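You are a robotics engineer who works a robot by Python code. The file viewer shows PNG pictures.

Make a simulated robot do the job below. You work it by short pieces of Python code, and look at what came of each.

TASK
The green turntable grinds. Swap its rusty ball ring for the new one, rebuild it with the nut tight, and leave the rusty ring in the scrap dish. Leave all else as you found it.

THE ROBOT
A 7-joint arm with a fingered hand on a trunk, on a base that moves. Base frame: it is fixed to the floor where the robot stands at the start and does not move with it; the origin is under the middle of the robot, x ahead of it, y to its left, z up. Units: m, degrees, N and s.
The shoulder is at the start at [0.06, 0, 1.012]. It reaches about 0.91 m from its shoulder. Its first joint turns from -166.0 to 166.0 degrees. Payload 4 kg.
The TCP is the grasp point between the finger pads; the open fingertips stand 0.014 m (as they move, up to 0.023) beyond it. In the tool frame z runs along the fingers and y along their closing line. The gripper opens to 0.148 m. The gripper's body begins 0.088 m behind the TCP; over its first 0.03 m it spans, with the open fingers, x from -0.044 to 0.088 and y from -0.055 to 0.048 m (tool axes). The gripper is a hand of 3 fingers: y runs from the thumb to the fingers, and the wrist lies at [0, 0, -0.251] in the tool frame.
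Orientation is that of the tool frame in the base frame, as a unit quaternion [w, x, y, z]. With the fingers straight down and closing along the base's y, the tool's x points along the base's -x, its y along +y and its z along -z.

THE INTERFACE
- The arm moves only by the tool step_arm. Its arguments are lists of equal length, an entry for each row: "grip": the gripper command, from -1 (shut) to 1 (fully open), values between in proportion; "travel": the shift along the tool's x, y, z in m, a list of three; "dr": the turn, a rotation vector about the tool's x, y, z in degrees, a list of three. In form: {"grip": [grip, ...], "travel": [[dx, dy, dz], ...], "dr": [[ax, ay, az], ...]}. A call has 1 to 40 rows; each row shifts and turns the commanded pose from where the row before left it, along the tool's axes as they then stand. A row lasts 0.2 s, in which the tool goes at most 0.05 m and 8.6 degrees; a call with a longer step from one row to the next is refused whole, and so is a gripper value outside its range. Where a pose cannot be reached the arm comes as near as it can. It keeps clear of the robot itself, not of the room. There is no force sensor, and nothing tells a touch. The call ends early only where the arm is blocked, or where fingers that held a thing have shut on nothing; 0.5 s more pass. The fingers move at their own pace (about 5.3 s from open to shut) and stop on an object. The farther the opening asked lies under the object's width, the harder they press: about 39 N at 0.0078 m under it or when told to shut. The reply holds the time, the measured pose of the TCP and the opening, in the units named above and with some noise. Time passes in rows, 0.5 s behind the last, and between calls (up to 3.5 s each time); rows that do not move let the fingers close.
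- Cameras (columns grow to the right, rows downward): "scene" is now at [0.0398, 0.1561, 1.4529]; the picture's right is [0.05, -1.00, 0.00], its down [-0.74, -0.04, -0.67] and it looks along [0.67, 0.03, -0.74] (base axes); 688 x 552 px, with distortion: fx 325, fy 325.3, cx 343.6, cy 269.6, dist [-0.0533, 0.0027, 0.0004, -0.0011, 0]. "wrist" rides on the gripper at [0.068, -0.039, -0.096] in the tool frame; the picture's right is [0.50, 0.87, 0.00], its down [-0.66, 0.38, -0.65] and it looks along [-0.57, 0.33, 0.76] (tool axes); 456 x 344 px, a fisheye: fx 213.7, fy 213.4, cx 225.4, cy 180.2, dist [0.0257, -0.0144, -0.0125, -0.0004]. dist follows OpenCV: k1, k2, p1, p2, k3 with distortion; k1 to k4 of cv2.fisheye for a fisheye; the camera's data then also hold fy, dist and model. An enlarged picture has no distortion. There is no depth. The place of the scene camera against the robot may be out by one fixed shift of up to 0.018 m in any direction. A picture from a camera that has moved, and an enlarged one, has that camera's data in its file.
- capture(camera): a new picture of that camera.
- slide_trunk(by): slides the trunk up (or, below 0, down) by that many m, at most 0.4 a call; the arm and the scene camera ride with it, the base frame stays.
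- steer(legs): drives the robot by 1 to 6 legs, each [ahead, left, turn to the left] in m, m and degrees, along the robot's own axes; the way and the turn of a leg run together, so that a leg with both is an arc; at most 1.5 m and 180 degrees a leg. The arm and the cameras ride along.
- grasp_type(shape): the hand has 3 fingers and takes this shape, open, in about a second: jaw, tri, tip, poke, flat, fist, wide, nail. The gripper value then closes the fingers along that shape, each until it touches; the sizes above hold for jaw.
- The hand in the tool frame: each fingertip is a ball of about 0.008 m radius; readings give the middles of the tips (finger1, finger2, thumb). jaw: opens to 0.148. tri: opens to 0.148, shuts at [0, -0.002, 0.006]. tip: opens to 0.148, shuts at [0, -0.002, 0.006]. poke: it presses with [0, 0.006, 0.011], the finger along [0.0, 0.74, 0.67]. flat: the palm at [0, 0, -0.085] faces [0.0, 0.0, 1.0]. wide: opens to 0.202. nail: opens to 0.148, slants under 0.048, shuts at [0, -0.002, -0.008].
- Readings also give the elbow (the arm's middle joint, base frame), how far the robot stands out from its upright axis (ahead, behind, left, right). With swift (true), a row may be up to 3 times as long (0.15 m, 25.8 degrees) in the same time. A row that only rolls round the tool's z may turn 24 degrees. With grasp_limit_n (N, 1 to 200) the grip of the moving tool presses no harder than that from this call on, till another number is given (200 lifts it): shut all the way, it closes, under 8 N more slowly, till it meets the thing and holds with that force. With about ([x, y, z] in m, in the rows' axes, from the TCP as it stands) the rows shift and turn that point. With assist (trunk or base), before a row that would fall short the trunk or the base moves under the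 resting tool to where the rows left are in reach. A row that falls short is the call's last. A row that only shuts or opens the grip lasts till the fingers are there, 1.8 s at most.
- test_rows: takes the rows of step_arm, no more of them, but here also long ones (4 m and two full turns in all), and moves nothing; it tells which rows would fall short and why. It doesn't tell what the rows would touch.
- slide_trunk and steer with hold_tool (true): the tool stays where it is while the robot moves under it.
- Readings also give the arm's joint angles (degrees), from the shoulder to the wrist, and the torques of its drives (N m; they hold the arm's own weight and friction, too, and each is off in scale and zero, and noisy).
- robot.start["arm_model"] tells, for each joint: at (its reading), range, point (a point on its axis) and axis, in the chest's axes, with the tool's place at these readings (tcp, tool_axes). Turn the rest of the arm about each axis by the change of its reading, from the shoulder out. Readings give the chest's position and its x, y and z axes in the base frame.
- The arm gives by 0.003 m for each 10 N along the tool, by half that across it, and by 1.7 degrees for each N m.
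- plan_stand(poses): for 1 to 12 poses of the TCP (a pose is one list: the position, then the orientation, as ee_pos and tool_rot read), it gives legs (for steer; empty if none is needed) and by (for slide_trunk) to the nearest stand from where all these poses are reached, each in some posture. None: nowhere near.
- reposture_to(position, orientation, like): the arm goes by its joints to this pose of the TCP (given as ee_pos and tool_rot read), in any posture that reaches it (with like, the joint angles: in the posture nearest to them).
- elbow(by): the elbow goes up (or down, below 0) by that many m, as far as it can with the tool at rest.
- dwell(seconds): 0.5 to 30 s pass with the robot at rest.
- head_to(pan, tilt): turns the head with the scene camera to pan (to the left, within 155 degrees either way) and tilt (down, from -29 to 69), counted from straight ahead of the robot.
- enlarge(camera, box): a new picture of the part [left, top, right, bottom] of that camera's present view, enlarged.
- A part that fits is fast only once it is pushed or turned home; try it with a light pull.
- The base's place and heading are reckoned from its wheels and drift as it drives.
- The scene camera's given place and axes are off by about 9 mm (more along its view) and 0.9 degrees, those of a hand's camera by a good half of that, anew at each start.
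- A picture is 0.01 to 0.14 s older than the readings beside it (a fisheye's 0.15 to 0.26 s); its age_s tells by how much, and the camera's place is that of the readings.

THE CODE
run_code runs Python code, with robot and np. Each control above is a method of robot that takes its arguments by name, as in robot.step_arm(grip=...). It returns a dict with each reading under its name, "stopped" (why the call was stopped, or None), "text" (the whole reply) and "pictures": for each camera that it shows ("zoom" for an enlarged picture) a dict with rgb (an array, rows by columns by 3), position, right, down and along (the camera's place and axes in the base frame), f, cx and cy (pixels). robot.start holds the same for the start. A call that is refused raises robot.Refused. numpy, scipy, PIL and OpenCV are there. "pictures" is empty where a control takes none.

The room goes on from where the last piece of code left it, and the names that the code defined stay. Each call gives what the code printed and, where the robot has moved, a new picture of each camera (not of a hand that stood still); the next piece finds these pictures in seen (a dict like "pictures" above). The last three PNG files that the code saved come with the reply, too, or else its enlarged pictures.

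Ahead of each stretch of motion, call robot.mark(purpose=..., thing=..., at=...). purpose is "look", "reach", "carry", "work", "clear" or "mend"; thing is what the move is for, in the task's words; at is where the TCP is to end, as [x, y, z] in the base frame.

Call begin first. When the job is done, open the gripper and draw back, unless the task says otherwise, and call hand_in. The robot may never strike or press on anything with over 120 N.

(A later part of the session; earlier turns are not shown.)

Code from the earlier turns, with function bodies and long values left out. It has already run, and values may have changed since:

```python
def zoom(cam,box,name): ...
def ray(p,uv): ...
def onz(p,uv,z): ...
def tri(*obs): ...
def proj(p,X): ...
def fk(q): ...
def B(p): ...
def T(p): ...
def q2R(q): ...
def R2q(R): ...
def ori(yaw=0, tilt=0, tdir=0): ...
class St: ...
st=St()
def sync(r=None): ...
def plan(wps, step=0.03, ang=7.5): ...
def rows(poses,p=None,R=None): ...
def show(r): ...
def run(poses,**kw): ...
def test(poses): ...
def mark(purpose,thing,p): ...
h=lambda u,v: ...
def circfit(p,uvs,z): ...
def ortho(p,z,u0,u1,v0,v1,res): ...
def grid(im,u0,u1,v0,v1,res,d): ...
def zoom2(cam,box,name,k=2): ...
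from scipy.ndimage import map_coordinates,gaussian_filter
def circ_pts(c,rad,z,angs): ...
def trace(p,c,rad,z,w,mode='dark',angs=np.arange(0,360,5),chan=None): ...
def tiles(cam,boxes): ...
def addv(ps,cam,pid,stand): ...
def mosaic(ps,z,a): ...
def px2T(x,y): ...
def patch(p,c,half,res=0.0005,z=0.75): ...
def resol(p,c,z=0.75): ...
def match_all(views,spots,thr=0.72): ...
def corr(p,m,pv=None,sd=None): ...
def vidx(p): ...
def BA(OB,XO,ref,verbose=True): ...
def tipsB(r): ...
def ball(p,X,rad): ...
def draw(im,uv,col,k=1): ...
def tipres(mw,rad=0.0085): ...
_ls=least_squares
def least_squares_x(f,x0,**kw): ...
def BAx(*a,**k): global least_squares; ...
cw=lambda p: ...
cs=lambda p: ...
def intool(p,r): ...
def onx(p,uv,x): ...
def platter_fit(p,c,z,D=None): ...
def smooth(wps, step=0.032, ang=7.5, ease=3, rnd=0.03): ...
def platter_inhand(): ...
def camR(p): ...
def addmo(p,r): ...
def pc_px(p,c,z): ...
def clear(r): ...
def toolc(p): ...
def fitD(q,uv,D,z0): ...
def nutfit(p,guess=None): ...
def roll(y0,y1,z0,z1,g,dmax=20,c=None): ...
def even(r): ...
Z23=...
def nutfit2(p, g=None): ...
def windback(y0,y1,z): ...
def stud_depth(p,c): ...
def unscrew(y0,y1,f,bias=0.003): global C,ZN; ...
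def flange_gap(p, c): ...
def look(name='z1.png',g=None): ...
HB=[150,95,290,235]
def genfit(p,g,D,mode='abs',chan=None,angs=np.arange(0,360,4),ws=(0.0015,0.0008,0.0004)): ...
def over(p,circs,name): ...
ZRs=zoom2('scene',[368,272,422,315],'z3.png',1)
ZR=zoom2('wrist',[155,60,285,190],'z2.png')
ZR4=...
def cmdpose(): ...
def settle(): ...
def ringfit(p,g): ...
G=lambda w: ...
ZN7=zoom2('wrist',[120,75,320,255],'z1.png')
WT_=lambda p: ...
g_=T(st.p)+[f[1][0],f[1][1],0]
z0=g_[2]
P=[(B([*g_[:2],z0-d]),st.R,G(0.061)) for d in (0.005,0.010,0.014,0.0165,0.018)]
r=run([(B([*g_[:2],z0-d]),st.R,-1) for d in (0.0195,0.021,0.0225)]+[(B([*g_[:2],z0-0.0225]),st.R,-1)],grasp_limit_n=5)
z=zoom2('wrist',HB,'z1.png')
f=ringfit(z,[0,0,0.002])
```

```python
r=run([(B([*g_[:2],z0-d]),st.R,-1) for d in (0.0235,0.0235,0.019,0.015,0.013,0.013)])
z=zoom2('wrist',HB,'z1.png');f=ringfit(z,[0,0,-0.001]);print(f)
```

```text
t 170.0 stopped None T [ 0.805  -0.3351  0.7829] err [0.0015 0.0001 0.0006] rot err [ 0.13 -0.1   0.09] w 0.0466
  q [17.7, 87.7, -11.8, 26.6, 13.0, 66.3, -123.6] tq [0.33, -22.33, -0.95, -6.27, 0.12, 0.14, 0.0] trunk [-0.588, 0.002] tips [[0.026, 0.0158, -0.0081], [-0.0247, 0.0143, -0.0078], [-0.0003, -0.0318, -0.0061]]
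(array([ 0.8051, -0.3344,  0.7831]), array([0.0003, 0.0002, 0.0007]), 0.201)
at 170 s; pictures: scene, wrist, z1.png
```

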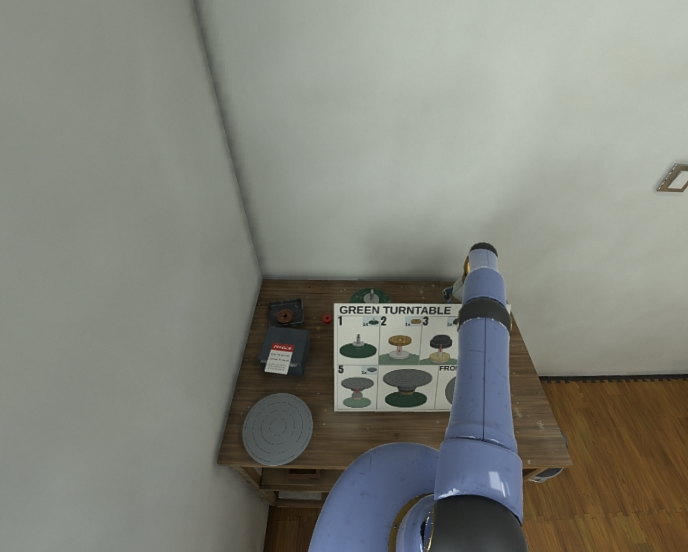

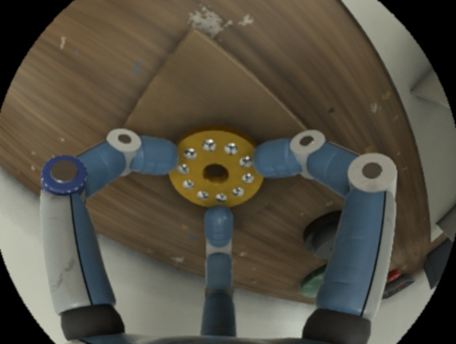

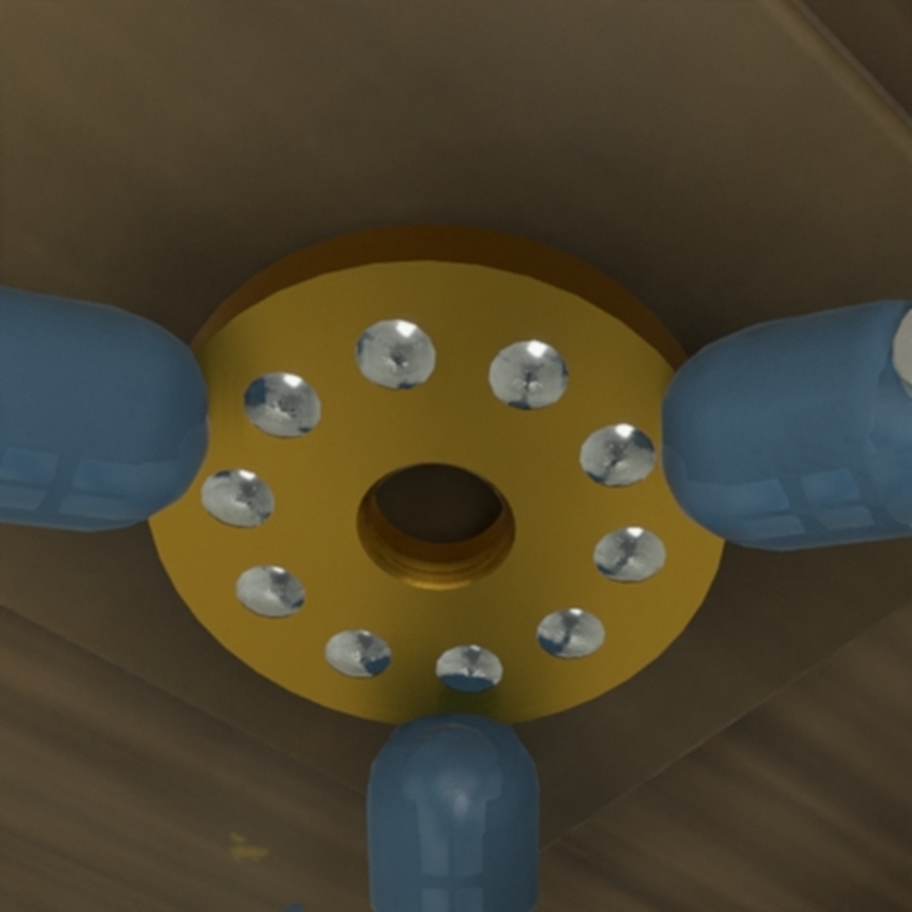

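```python
def ring5(p,g,D=0.054):
    q=cw(p);t,R=toolc(p);im=gaussian_filter(p['rgb'].astype(float)@np.array([1,0.3,-1.3]),0.7)
    x=np.r_[t+B(g),0,0];o=q['position']
    for w in (0.002,0.001,0.0005):
        n=np.array([x[3],x[4],1]);n/=np.linalg.norm(n);e1=np.cross([0,1,0],n);e1/=np.linalg.norm(e1);e2=np.cross(n,e1);U=[]
        for a in np.radians(np.arange(0,360,3)):
            uv=proj(q,x[:3]+np.outer(np.linspace(D/2-w,D/2+w,101),np.cos(a)*e1+np.sin(a)*e2))
            gr=np.gradient(map_coordinates(im,[uv[:,1],uv[:,0]],order=3));i=np.argmin(gr)
            px=p['rgb'][int(uv[-1,1]),int(uv[-1,0])].astype(int)
            if 3<i<97 and px[2]<px[0]: U.append(uv[i])
        rays=np.array([ray(q,u)[1] for u in U])
        def f(x):
            n=np.array([x[3],x[4],1.]);c=x[:3];X=o+rays*(((c-o)@n)/(rays@n))[:,None];return np.linalg.norm(X-c,axis=1)-D/2
        s=_ls(f,x,loss='cauchy',f_scale=1e-4,x_scale=[1e-3]*3+[0.03]*2);x=s.x
    return T(x[:3]-t),np.degrees(T([x[3],x[4],0])[:2]),round(float(np.median(abs(s.fun)))*1000,3),len(U)
print(ring5(z,[0,0,0]))
r=robot.dwell(seconds=1.5);st.r=r;show(r)
z=zoom2('wrist',HB,'z1.png');print(ring5(z,[0,0,0]))
ZRs2=zoom2('scene',[343,272,397,315],'z2.png',1)
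```

```text
(array([ 0.001 , -0.0001, -0.0001]), array([ 0.0033, -2.6483]), 0.021, 83)
t 171.5 stopped None T [ 0.8049 -0.3352  0.7827] err [0.0014 0.     0.0004] rot err [0.11 0.02 0.09] w 0.046
  q [17.7, 87.8, -11.8, 26.5, 13.0, 66.3, -123.6] tq [0.29, -22.74, -1.12, -6.14, 0.13, 0.05, -0.03] trunk [-0.588, 0.002] tips [[0.0265, 0.0135, -0.0077], [-0.0264, 0.0135, -0.008], [-0.0007, -0.0332, -0.0059]]
(array([ 0.0011, -0.0009,  0.0001]), array([ 0.1835, -3.3831]), 0.023, 83)
at 171 s; pictures: scene, wrist, z1.png, z2.png
```

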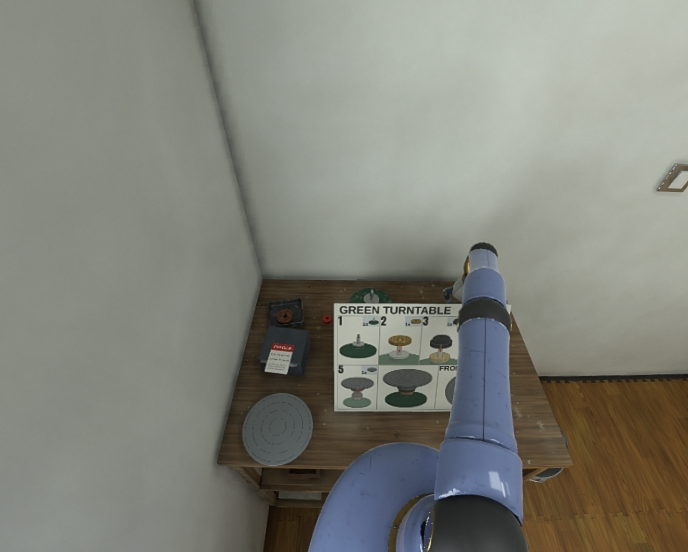

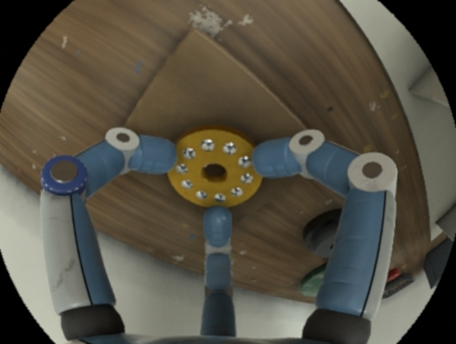

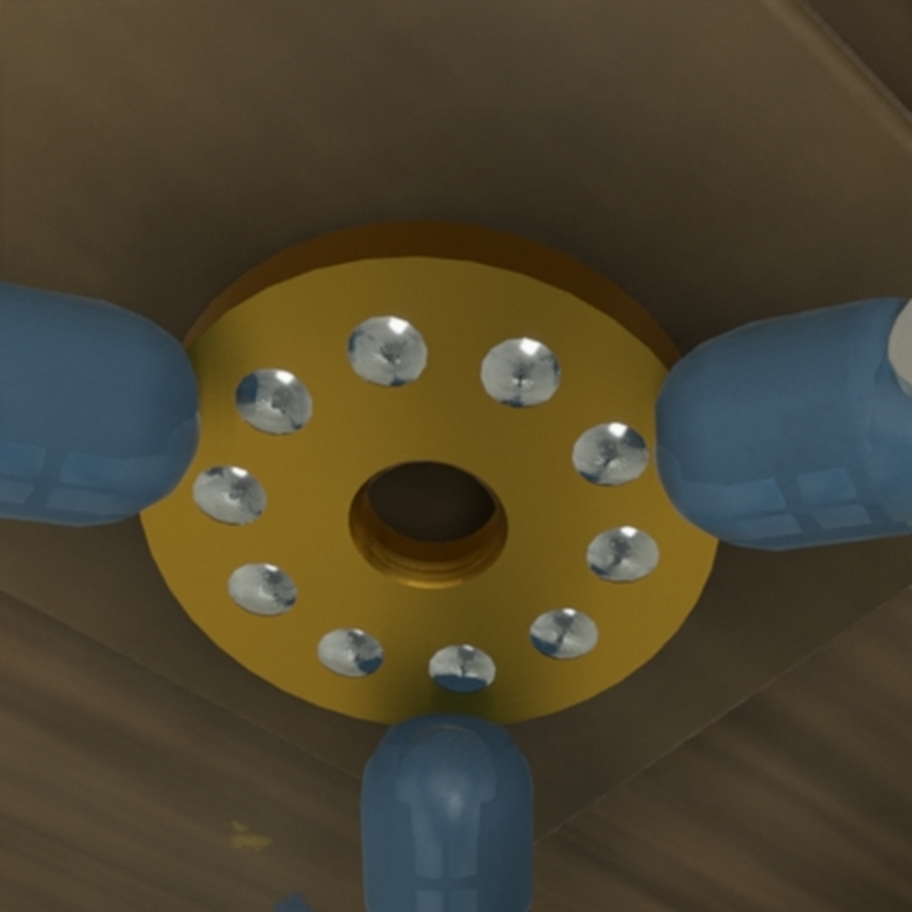

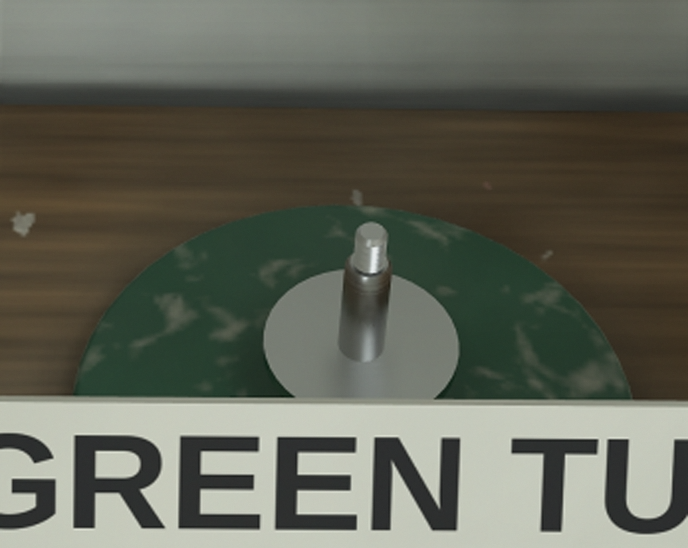

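```python
print('stud by scene',T(onz(cs(ZRs),(343,228),0.8425)),T(onz(cs(ZRs2),(371,230),0.8425)))
seat0=circfit(cw(ZR4),[h(363,535),h(570,535),h(466,438),h(392,466),h(541,468)],0.797);print('seat ref',seat0,T(toolc(ZR4)[0]))
CS=np.array([0.846,-0.050])
mark('carry','new ball ring',B([*CS,0.806]))
P=smooth([(B([g_[0],g_[1]+0.003,0.812]),st.R),(B([0.822,-0.22,0.856]),ori(10)),(B([0.842,-0.10,0.871]),ori(10)),(B([*CS,0.870]),ori(10)),(B([*CS,0.858]),ori(10))],step=0.024,rnd=0.012,ease=4)
test(P+[(B([*CS,0.804]),ori(10),-1)])
r=run(P+[P[-1]]);print(clear(r))
ZN8=zoom2('wrist',[150,70,290,220],'z1.png');print(ring5(ZN8,[0.001,-0.001,0]),T(toolc(ZN8)[0]))
```

```text
stud by scene [ 0.8481 -0.0517  0.8425] [ 0.8483 -0.0524  0.8425]
seat ref (array([ 0.8499, -0.0511]), np.float64(0.0508), 5e-05) [ 0.8508 -0.0508  0.8583]
every row is in reach
fingertips at the last pose, as now bent (base frame): [[0.816, 0.075, 0.812], [0.866, 0.091, 0.812], [0.855, 0.038, 0.81]]
t 175.4 stopped None T [ 0.8475 -0.0501  0.8575] err [ 0.0015  0.0001 -0.0005] rot err [0.11 0.02 0.09] w 0.046
  q [-8.5, 78.6, -12.4, 31.7, 13.0, 70.5, -98.5] tq [0.25, -23.31, -1.06, -6.09, 0.22, -0.01, -0.06] trunk [-0.588, 0.002] tips [[0.0265, 0.0135, -0.0077], [-0.0264, 0.0135, -0.008], [-0.0007, -0.0332, -0.0059]]
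0.108
(array([ 0.0012, -0.001 ,  0.    ]), array([ 0.2298, -3.4268]), 0.024, 83) [ 0.8477 -0.0495  0.8575]
at 175 s; pictures: scene, wrist, z1.png
```

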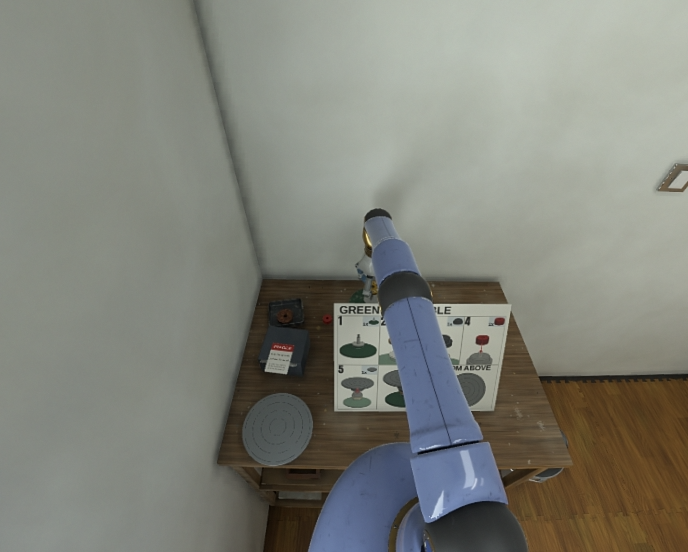

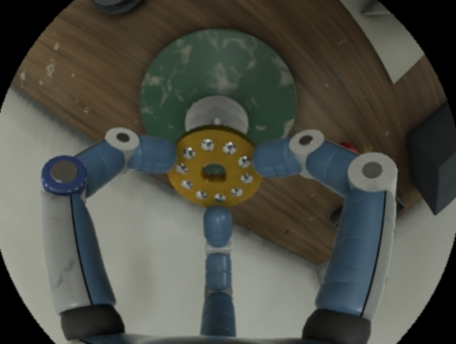

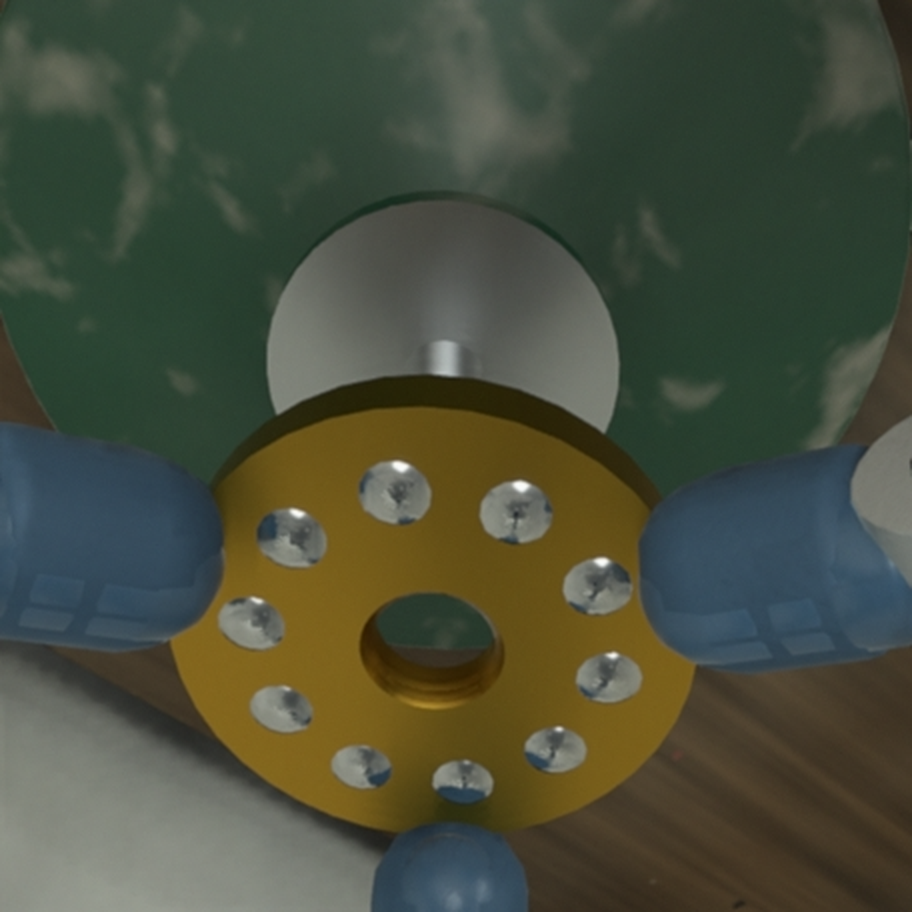

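```python
def seatfit(p,D=0.0508):
    t=T(toolc(p)[0]);q=cw(p);hd=np.degrees(np.arctan2(*(T(q['position'])-t)[[1,0]]))
    uv=trace(q,t[:2],D/2,0.797,0.003,'fall',angs=hd+np.arange(-105,106,3),chan=[1,-0.7,0.3])
    c,e=fitD(q,uv,D,0.797);return c-t,e,circfit(q,uv,0.797)[0]-t[:2]
print('ref',seatfit(ZR4),genfit(ZR4,np.array([0,0,0]),0.054,chan=[1,-1,0]))
s=seatfit(ZN8);print(s)
d=(s[0][:2]+s[2])/2-np.array([0.0012,-0.0007]);print(d)
if np.linalg.norm(d)<0.003:
    CS=CS+d
    r=run(plan([(B([*CS,0.855]),None,None,0.004),(B([*CS,0.8425]),None,None,0.0035)])+[(B([*CS,0.8425]),st.R,-1)])
    ZN9=zoom2('wrist',[165,110,275,220],'z1.png');print(ring5(ZN9,[0.001,-0.001,0]),T(toolc(ZN9)[0]))
```

```text
ref (array([-0.0007, -0.0001, -0.0612]), 0.028, array([-0.0007, -0.0001])) (array([ 0.8502, -0.0511,  0.8584]), array([-0.0006, -0.0003,  0.0001]), 0.154)
(array([ 0.0023, -0.0007, -0.0637]), 0.029, array([ 0.0011, -0.0016]))
[ 0.0005 -0.0004]
t 176.8 stopped None T [ 0.8471 -0.05    0.8423] err [ 0.0005  0.0006 -0.0002] rot err [0.11 0.02 0.09] w 0.046
  q [-8.3, 80.4, -12.2, 30.8, 13.0, 69.5, -98.4] tq [0.34, -23.49, -1.06, -5.89, 0.16, 0.0, -0.01] trunk [-0.588, 0.002] tips [[0.0265, 0.0135, -0.0077], [-0.0264, 0.0135, -0.008], [-0.0007, -0.0332, -0.0059]]
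(array([ 0.0011, -0.0009,  0.0001]), array([ 0.1683, -3.4385]), 0.021, 83) [ 0.8484 -0.0501  0.8416]
at 177 s; pictures: scene, wrist, z1.png
```

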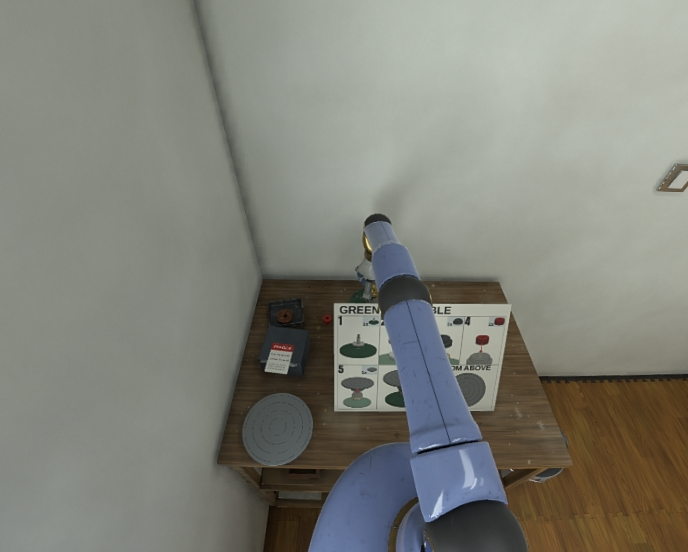

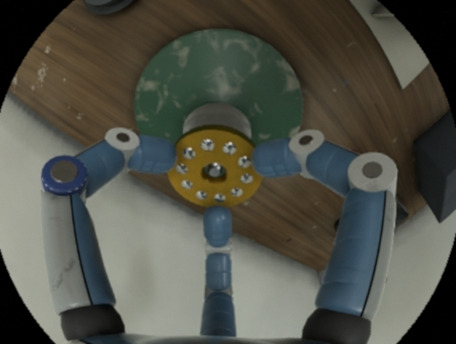

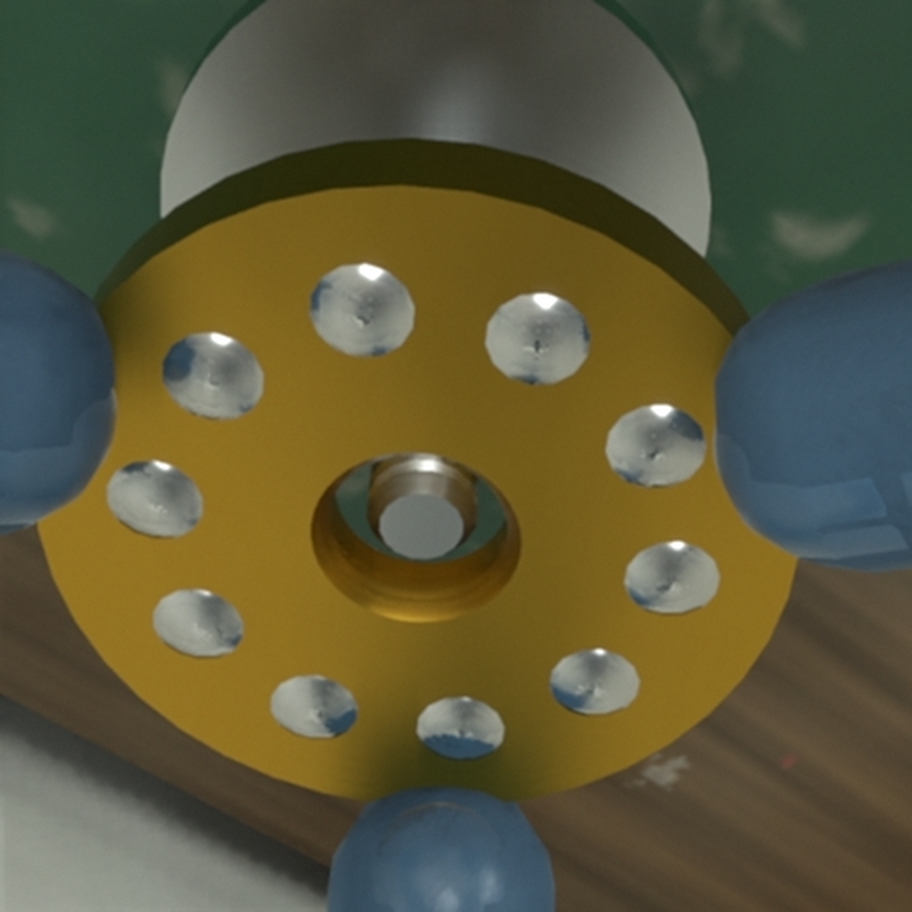

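```python
r=run(plan([(B([*CS,0.822]),None,None,0.004)]))
z=zoom2('wrist',HB,'z1.png');f5=ring5(z,[0.001,-0.001,0]);print(f5)
if abs(f5[0][2])<0.001 and r['ee_pos'][2]<0.824:
    r=run(plan([(B([*CS,0.810]),None,None,0.005),(B([*CS,0.8055]),None,None,0.0016)]));print(clear(r))
    z=zoom2('wrist',HB,'z2.png');print(ring5(z,[0.001,-0.001,0]),T(toolc(z)[0]))
```

```text
t 178.3 stopped None T [ 0.847  -0.0512  0.8215] err [ 0.0006 -0.0006 -0.0005] rot err [0.11 0.02 0.09] w 0.046
  q [-7.9, 83.8, -12.0, 27.2, 12.9, 69.5, -98.0] tq [-0.15, -22.71, -0.76, -6.19, 0.24, -0.22, -0.02] trunk [-0.588, 0.002] tips [[0.0265, 0.0135, -0.0077], [-0.0251, 0.0137, -0.0094], [-0.0007, -0.0332, -0.0059]]
(array([ 0.0011, -0.001 ,  0.0001]), array([ 0.1545, -3.5911]), 0.025, 76)
t 179.9 stopped None T [ 0.8464 -0.051   0.8071] err [-0.0001 -0.0005  0.0016] rot err [ 0.02 -0.11  0.09] w 0.046
  q [-7.7, 86.3, -11.9, 24.9, 12.7, 69.4, -97.7] tq [0.57, -20.2, -0.89, -5.13, 0.2, 0.06, 0.03] trunk [-0.588, 0.002] tips [[0.0265, 0.0135, -0.0077], [-0.0251, 0.0137, -0.0094], [-0.0007, -0.0332, -0.0059]]
0.062
(array([ 0.0011, -0.0009,  0.0002]), array([ 0.1083, -2.9738]), 0.025, 80) [ 0.8479 -0.0512  0.8074]
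at 180 s; pictures: scene, wrist, z1.png, z2.png
```

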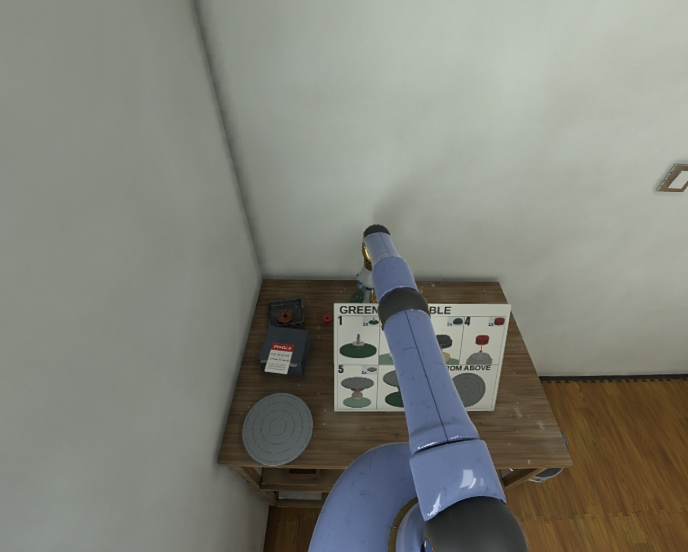

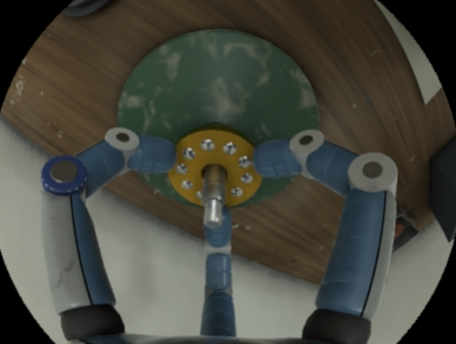

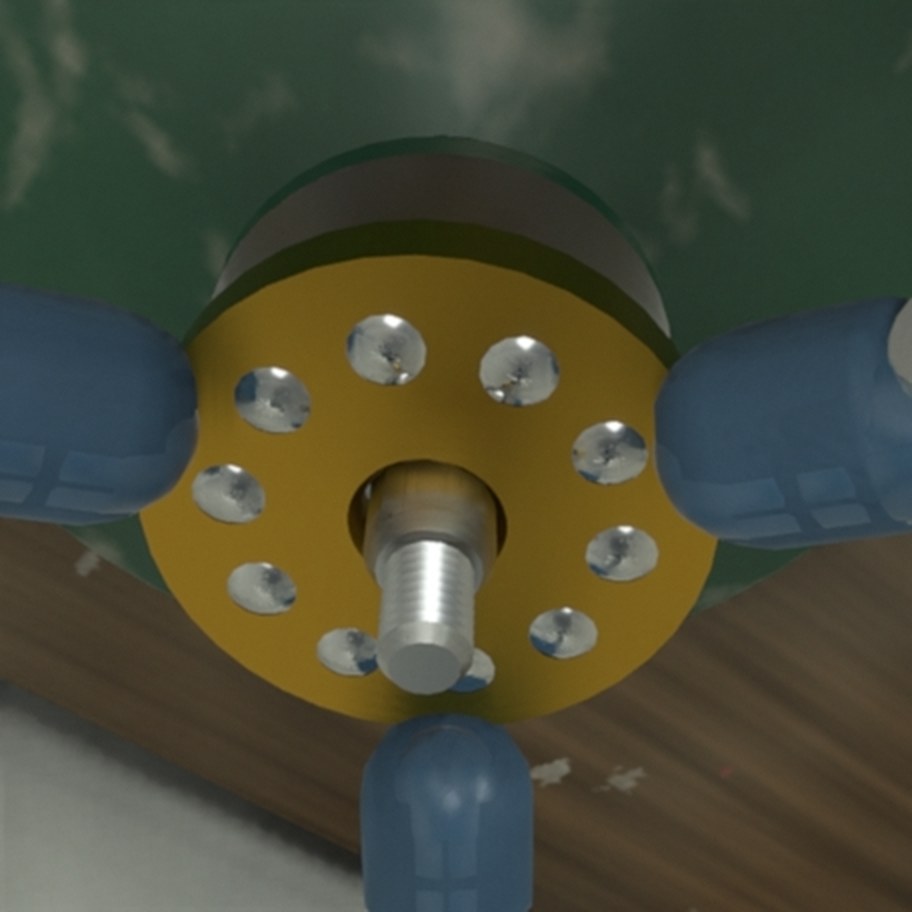

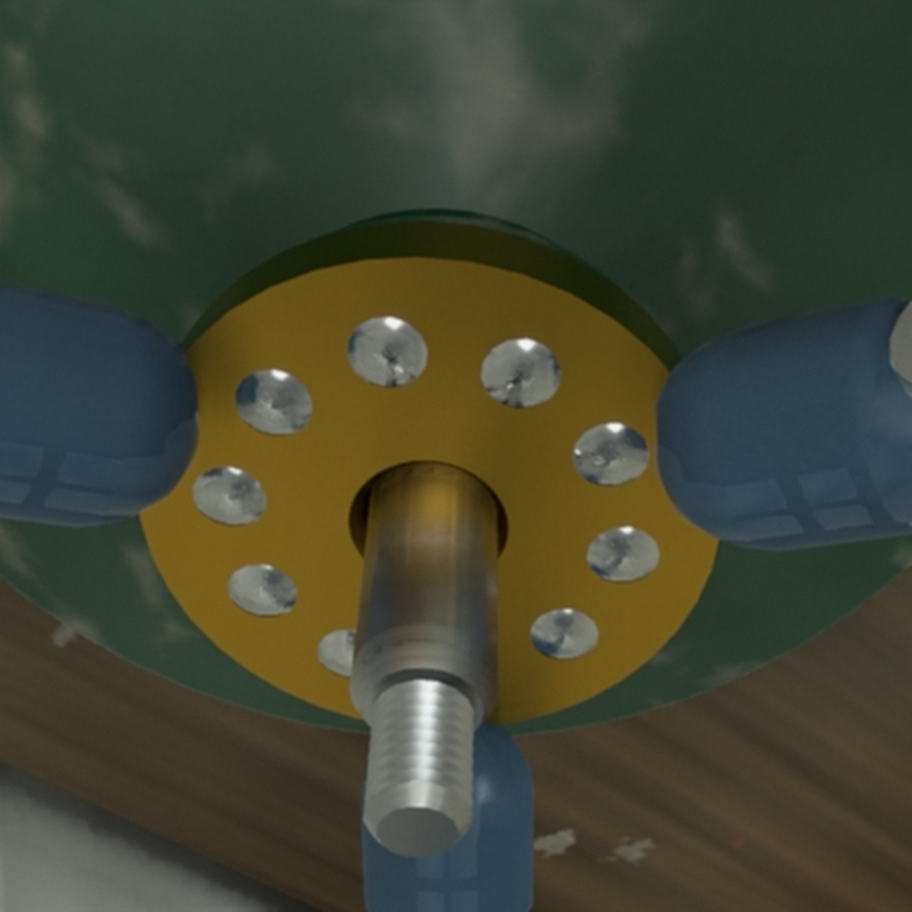

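```python
mark('clear','new ball ring',B([*CS,0.85]))
r=run([(B([*CS,0.8065]),st.R,G(0.056)),(B([*CS,0.8065]),st.R,G(0.063))]+smooth([(B([*CS,0.848]),st.R,G(0.07))],step=0.014,ease=2))
ZN10=zoom2('wrist',[155,60,285,190],'z1.png');print(ring5(ZN10,[0.001,-0.001,-0.041]),T(toolc(ZN10)[0]))
HC=np.array([0.8003,-0.1965]);mark('reach','hub',B([*HC,0.775]))
r=run(smooth([(B([CS[0]-0.003,CS[1]-0.008,0.868]),ori(10)),(B([0.815,-0.15,0.865]),ori(10)),(B([*HC,0.845]),ori(10))],step=0.024,rnd=0.015))
r=robot.grasp_type(shape='jaw');st.r=r;st.g=1.0
p_,R_=cmdpose();print(T(p_),T(st.p),(R_*st.R.inv()).as_rotvec(degrees=True))
r=run(smooth([(B([*HC,0.792]),ori(10),G(0.069))],step=0.0048,ease=2));print(clear(r))
ZH7=zoom2('wrist',[150,75,290,215],'z2.png')
hubfit=lambda p,g: genfit(p,np.array(g,float),0.057,'fall',chan=[-1,0,1],ws=(0.003,0.0015,0.0007))
f=hubfit(ZH7,[0,0,-0.019]);print(f);over(ZH7,[(f[0],0.057,(255,255,0))],'z2.png')
```

```text
t 182.8 stopped None T [ 0.8477 -0.0498  0.8483] err [0.0011 0.0008 0.0003] rot err [ 0.13 -0.1   0.09] w 0.0699
  q [-8.2, 79.8, -11.7, 30.8, 12.3, 69.9, -98.3] tq [0.08, -21.49, -1.07, -6.21, 0.14, 0.12, 0.02] trunk [-0.588, 0.002] tips [[0.0373, 0.0206, 0.0051], [-0.0374, 0.0214, 0.0041], [0.0, -0.0427, 0.0047]]
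(array([-0.0021, -0.0031, -0.0317]), array([5.4831, 6.5012]), 0.141, 36) [ 0.8494 -0.0502  0.8478]
t 185.5 stopped None T [ 0.8012 -0.1956  0.8457] err [0.0008 0.001  0.0007] rot err [ 0.13 -0.1   0.09] w 0.0699
  q [2.5, 67.7, -12.1, 57.4, 13.6, 56.1, -115.0] tq [0.14, -20.25, -1.73, -5.6, 0.06, 0.04, 0.03] trunk [-0.588, 0.002] tips [[0.0373, 0.0206, 0.0051], [-0.0374, 0.0214, 0.0041], [0.0, -0.0427, 0.0047]]
[ 0.8006 -0.1972  0.8447] [ 0.8003 -0.1965  0.845 ] [ 0.0008  0.0052 -0.0033]
t 189.6 stopped None T [ 0.8023 -0.1962  0.7905] err [ 0.0019  0.0006 -0.0015] rot err [0.11 0.02 0.09] w 0.0696
  q [3.3, 74.2, -11.0, 54.0, 13.5, 52.8, -114.7] tq [0.29, -21.26, -1.22, -5.13, 0.14, -0.04, -0.03] trunk [-0.588, 0.002] tips [[0.0366, 0.0215, 0.0051], [-0.0376, 0.0207, 0.0047], [0.0001, -0.0414, 0.0054]]
0.07
(array([ 0.8016, -0.1951,  0.7697]), array([-0.0009,  0.0011, -0.0222]), 0.061)
at 190 s; pictures: scene, wrist, z1.png, z2.png
```

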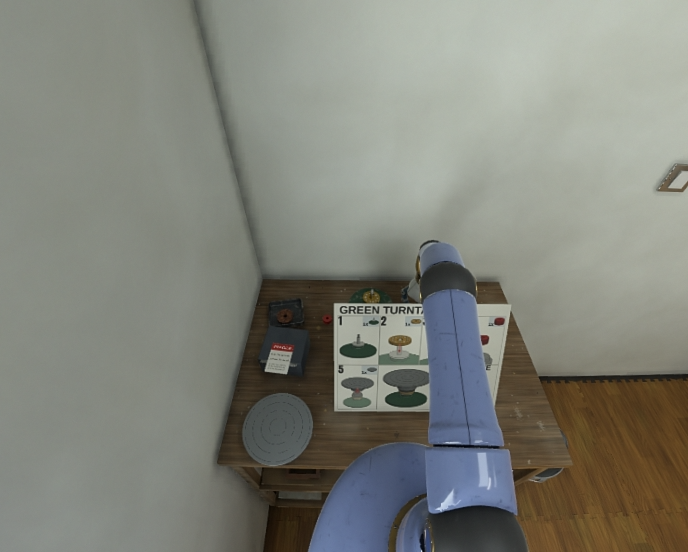

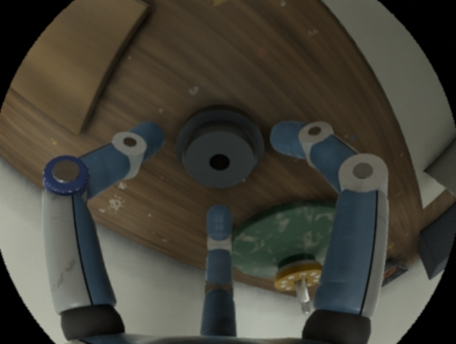

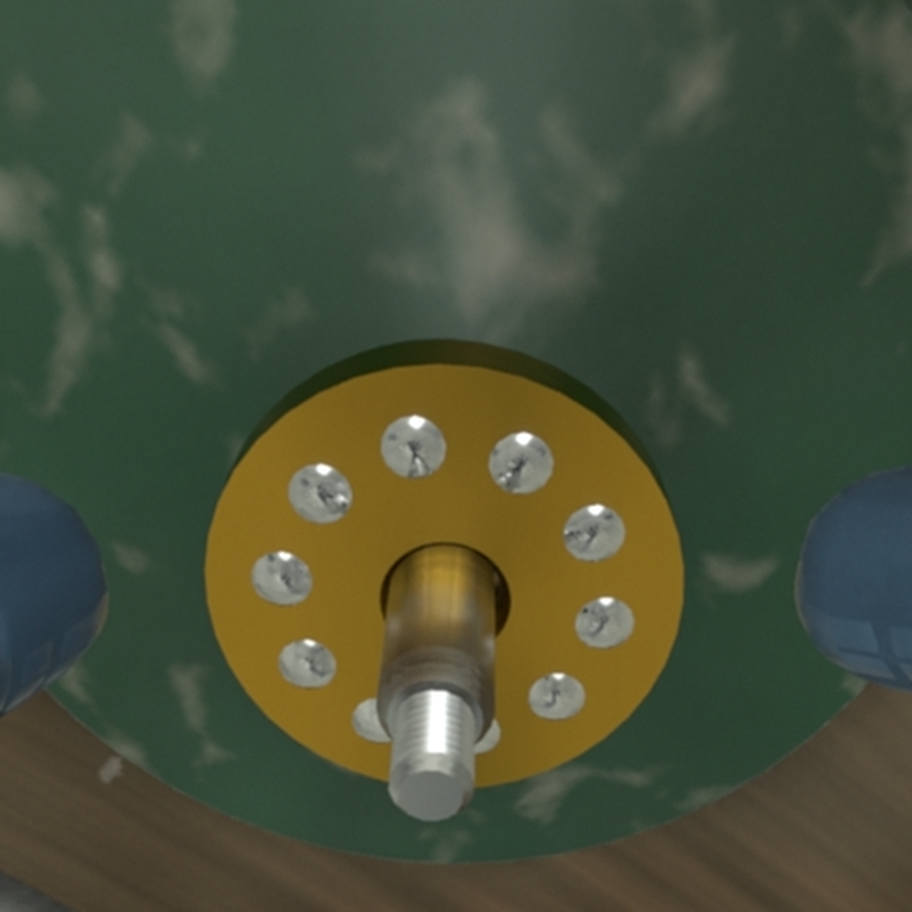

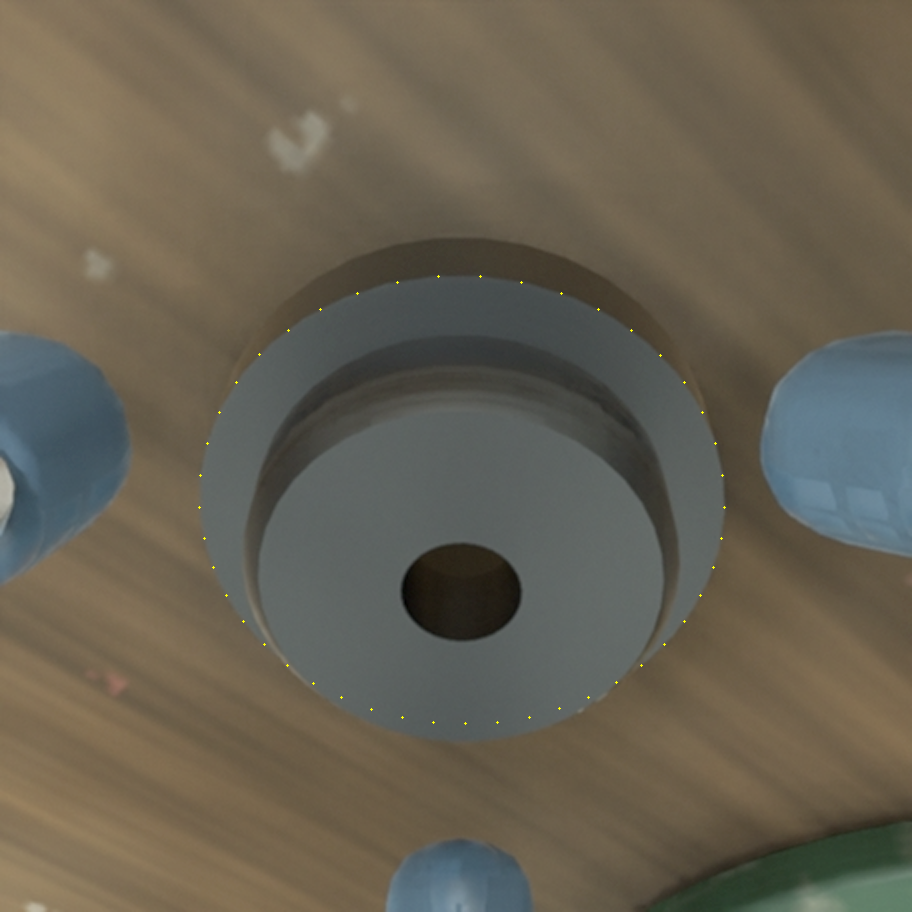

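```python
print('ring seated',ringfit(ZN10,[0,0,-0.039]),genfit(ZR,np.array([0,0,-0.038]),0.054,chan=[1,-1,0]))
HC=HC+f[1][:2]
r=run(smooth([(B([*HC,0.7735]),ori(10),G(0.066))],step=0.007,ease=2))
ZH8=zoom2('wrist',HB,'z1.png');f=hubfit(ZH8,[0,0,-0.004]);print(f,T(toolc(ZH8)[0]))
```

```text
ring seated (array([ 0.8503, -0.0507,  0.8097]), array([ 0.001 , -0.0005, -0.0381]), 0.021) (array([ 0.8482, -0.0525,  0.8053]), array([ 0.0003, -0.0007, -0.0379]), 0.068)
t 190.8 stopped None T [ 0.8008 -0.1968  0.7756] err [ 0.0016 -0.0011  0.0021] rot err [ 0.13 -0.1   0.09] w 0.0666
  q [3.5, 76.3, -10.7, 52.7, 13.4, 52.0, -114.5] tq [-0.32, -20.35, -0.97, -4.44, 0.1, -0.19, 0.05] trunk [-0.588, 0.002] tips [[0.0358, 0.0216, 0.0062], [-0.0351, 0.021, 0.0064], [0.0001, -0.0404, 0.0061]]
(array([ 0.8013, -0.1963,  0.7698]), array([-0.0003,  0.0001, -0.0061]), 0.051) [ 0.8017 -0.1965  0.7759]
at 191 s; pictures: scene, wrist, z1.png
```

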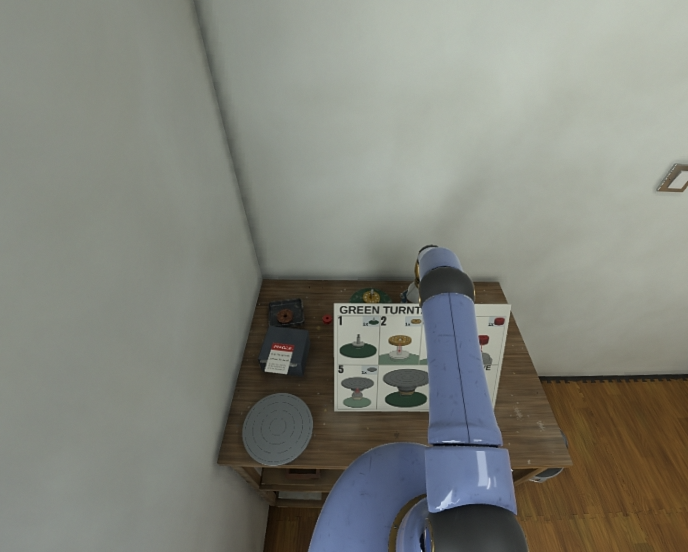

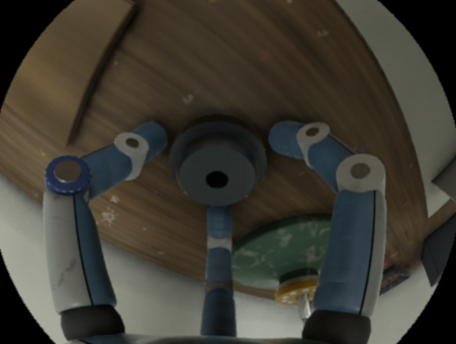

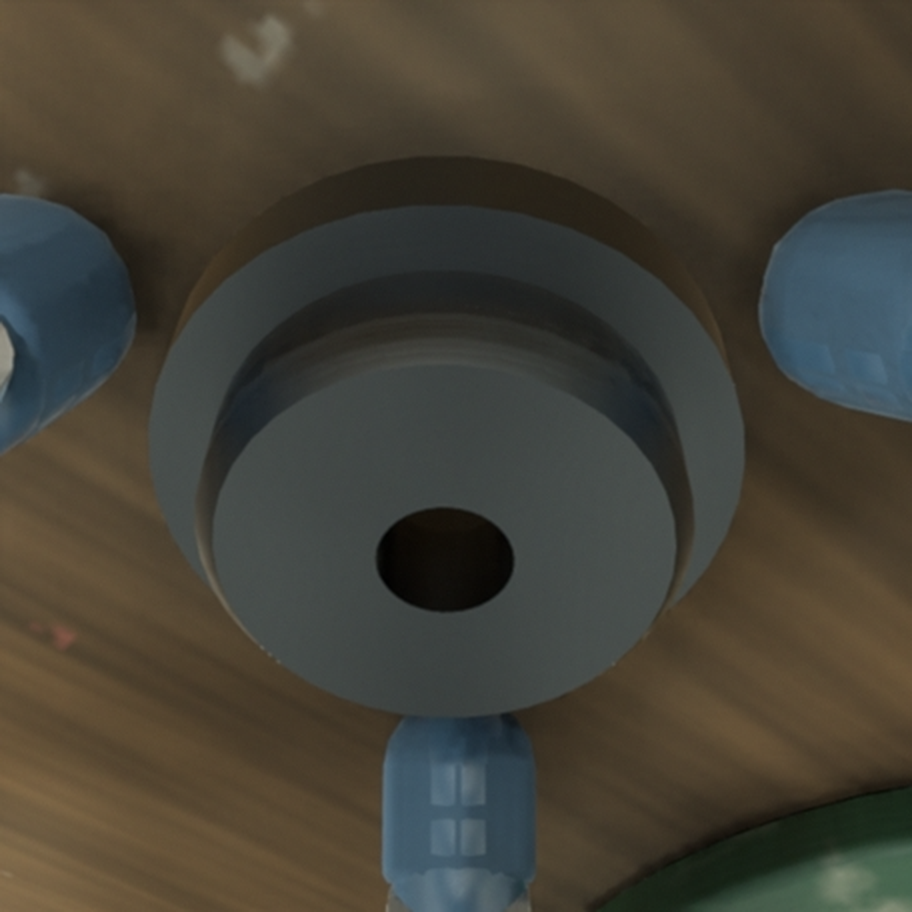

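```python
r=run([(B([*HC,0.7732]),st.R,G(0.052))],grasp_limit_n=7)
z=zoom2('wrist',HB,'z1.png');print(hubfit(z,[0,0,-0.004]))
mark('carry','hub',B([*CS,0.821]))
r=run([(B([*HC,zz]),st.R,st.g) for zz in (0.776,0.780,0.784,0.786,0.786)])
ZH9=zoom2('wrist',HB,'z2.png');print(hubfit(ZH9,[0,0,-0.004]))
```

```text
t 192.0 stopped None T [ 0.8006 -0.1945  0.775 ] err [0.0011 0.0011 0.0018] rot err [ 0.13 -0.1   0.09] w 0.0548
  q [3.5, 76.3, -10.6, 52.8, 13.4, 51.8, -114.5] tq [0.16, -19.35, -1.19, -3.93, 0.06, 0.17, -0.05] trunk [-0.588, 0.002] tips [[0.0304, 0.0165, 0.0057], [-0.0288, 0.017, 0.0057], [-0.0004, -0.0342, 0.005]]
(array([ 0.8004, -0.1954,  0.7697]), array([-0.0008,  0.0009, -0.0037]), 0.078)
t 193.0 stopped None T [ 0.8007 -0.1955  0.784 ] err [ 0.0014  0.0002 -0.002 ] rot err [ 0.13 -0.1   0.09] w 0.055
  q [3.3, 74.6, -10.6, 54.2, 13.2, 52.2, -114.5] tq [0.26, -21.54, -1.54, -5.79, 0.12, 0.13, 0.01] trunk [-0.588, 0.002] tips [[0.0304, 0.0165, 0.0057], [-0.0288, 0.017, 0.0057], [-0.0004, -0.0342, 0.005]]
(array([ 0.8003, -0.1948,  0.7823]), array([-0.0006,  0.0009, -0.004 ]), 0.068)
at 193 s; pictures: scene, wrist, z1.png, z2.png
```

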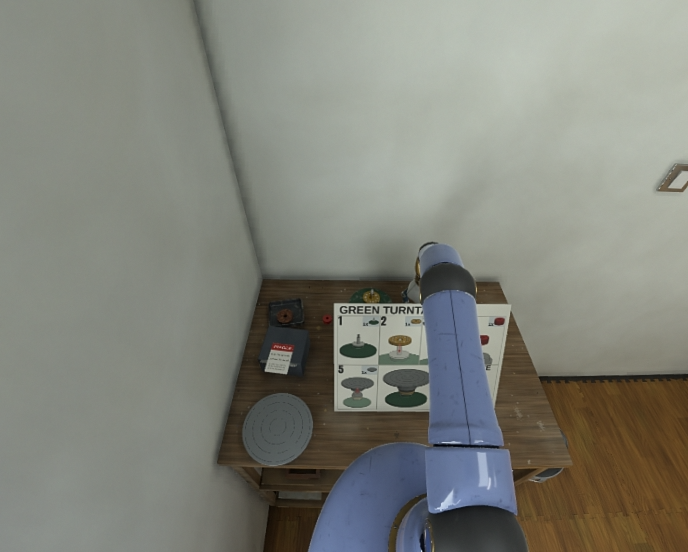

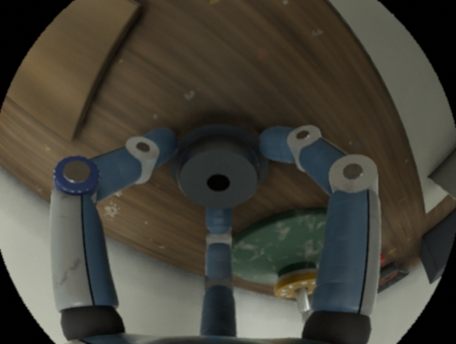

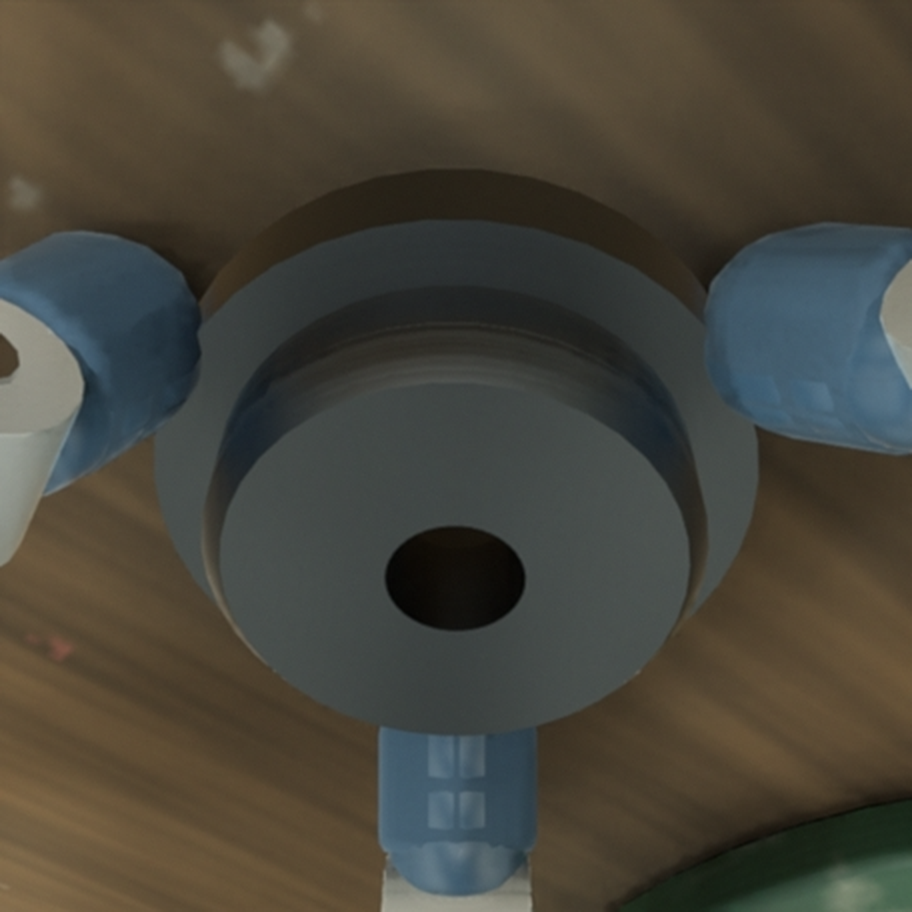

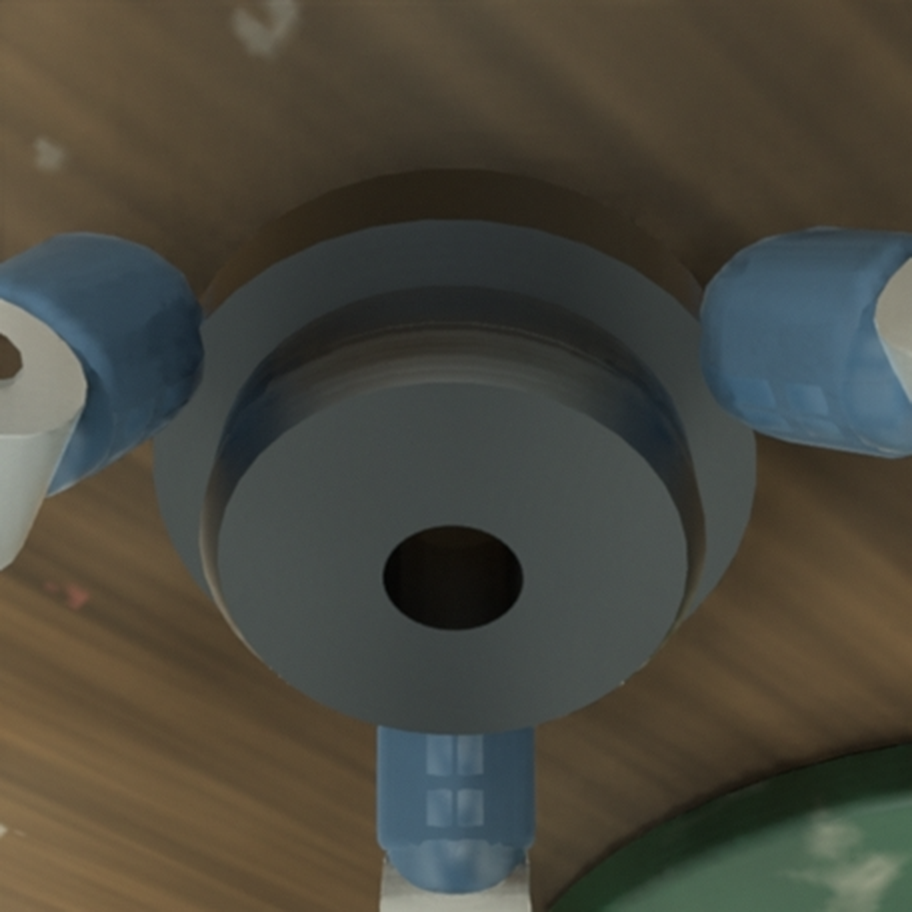

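```python
t=T(toolc(ZN10)[0]);sp=T(onz(cw(ZN10),h(431,794),t[2]-0.0381+0.0372))-t;print('stud rel',sp)
t=T(toolc(ZR)[0]);print('old',T(onz(cw(ZR),h(444,792),t[2]-0.0379+0.0372))-t)
AXc=CS+sp[:2];print(AXc)
CH=AXc-np.array([-0.0006,0.0009])
P=smooth([(B([HC[0]+0.002,HC[1]+0.005,0.83]),ori(10)),(B([0.83,-0.11,0.875]),ori(10)),(B([*CH,0.876]),ori(10)),(B([*CH,0.864]),ori(10))],step=0.022,rnd=0.012,ease=4)
test(P+[(B([*CH,0.818]),ori(10),-1)])
r=run(P+[P[-1]])
ZH10=zoom2('wrist',[150,70,290,220],'z1.png')
fh=genfit(ZH10,np.array([-0.0006,0.0009,-0.004]),0.057,'fall',chan=[0,-1,1.3],ws=(0.001,0.0005));print(fh)
t=T(toolc(ZH10)[0]);q=cw(ZH10);uv=trace(q,t[:2],0.027,0.8065,0.003,'fall',angs=220+np.arange(-75,76,3),chan=[1,0.3,-1.3]);c,e=fitD(q,uv,0.054,0.8065);print('ring',c-t,e,circfit(q,uv,0.8065)[0]-t[:2],t)
```

```text
stud rel [-0.0001 -0.0017 -0.0009]
old [-0.0007 -0.0014 -0.0007]
[ 0.8464 -0.0522]
every row is in reach
fingertips at the last pose, as now bent (base frame): [[0.813, 0.073, 0.813], [0.869, 0.092, 0.813], [0.857, 0.034, 0.813]]
t 196.1 stopped None T [ 0.8485 -0.0523  0.8649] err [0.0014 0.001  0.0009] rot err [0.11 0.02 0.09] w 0.0545
  q [-8.2, 78.4, -12.6, 31.2, 13.1, 71.1, -98.8] tq [0.38, -23.38, -0.99, -5.94, 0.2, -0.01, -0.06] trunk [-0.588, 0.002] tips [[0.0304, 0.0165, 0.0057], [-0.0288, 0.017, 0.0057], [-0.0004, -0.0342, 0.005]]
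(array([ 0.8482, -0.0536,  0.8597]), array([-0.0009,  0.0008, -0.004 ]), 0.147)
ring [ 0.001   0.0027 -0.0596] 0.021 [-0.0011  0.0011] [ 0.8492 -0.0543  0.8637]
at 196 s; pictures: scene, wrist, z1.png
```

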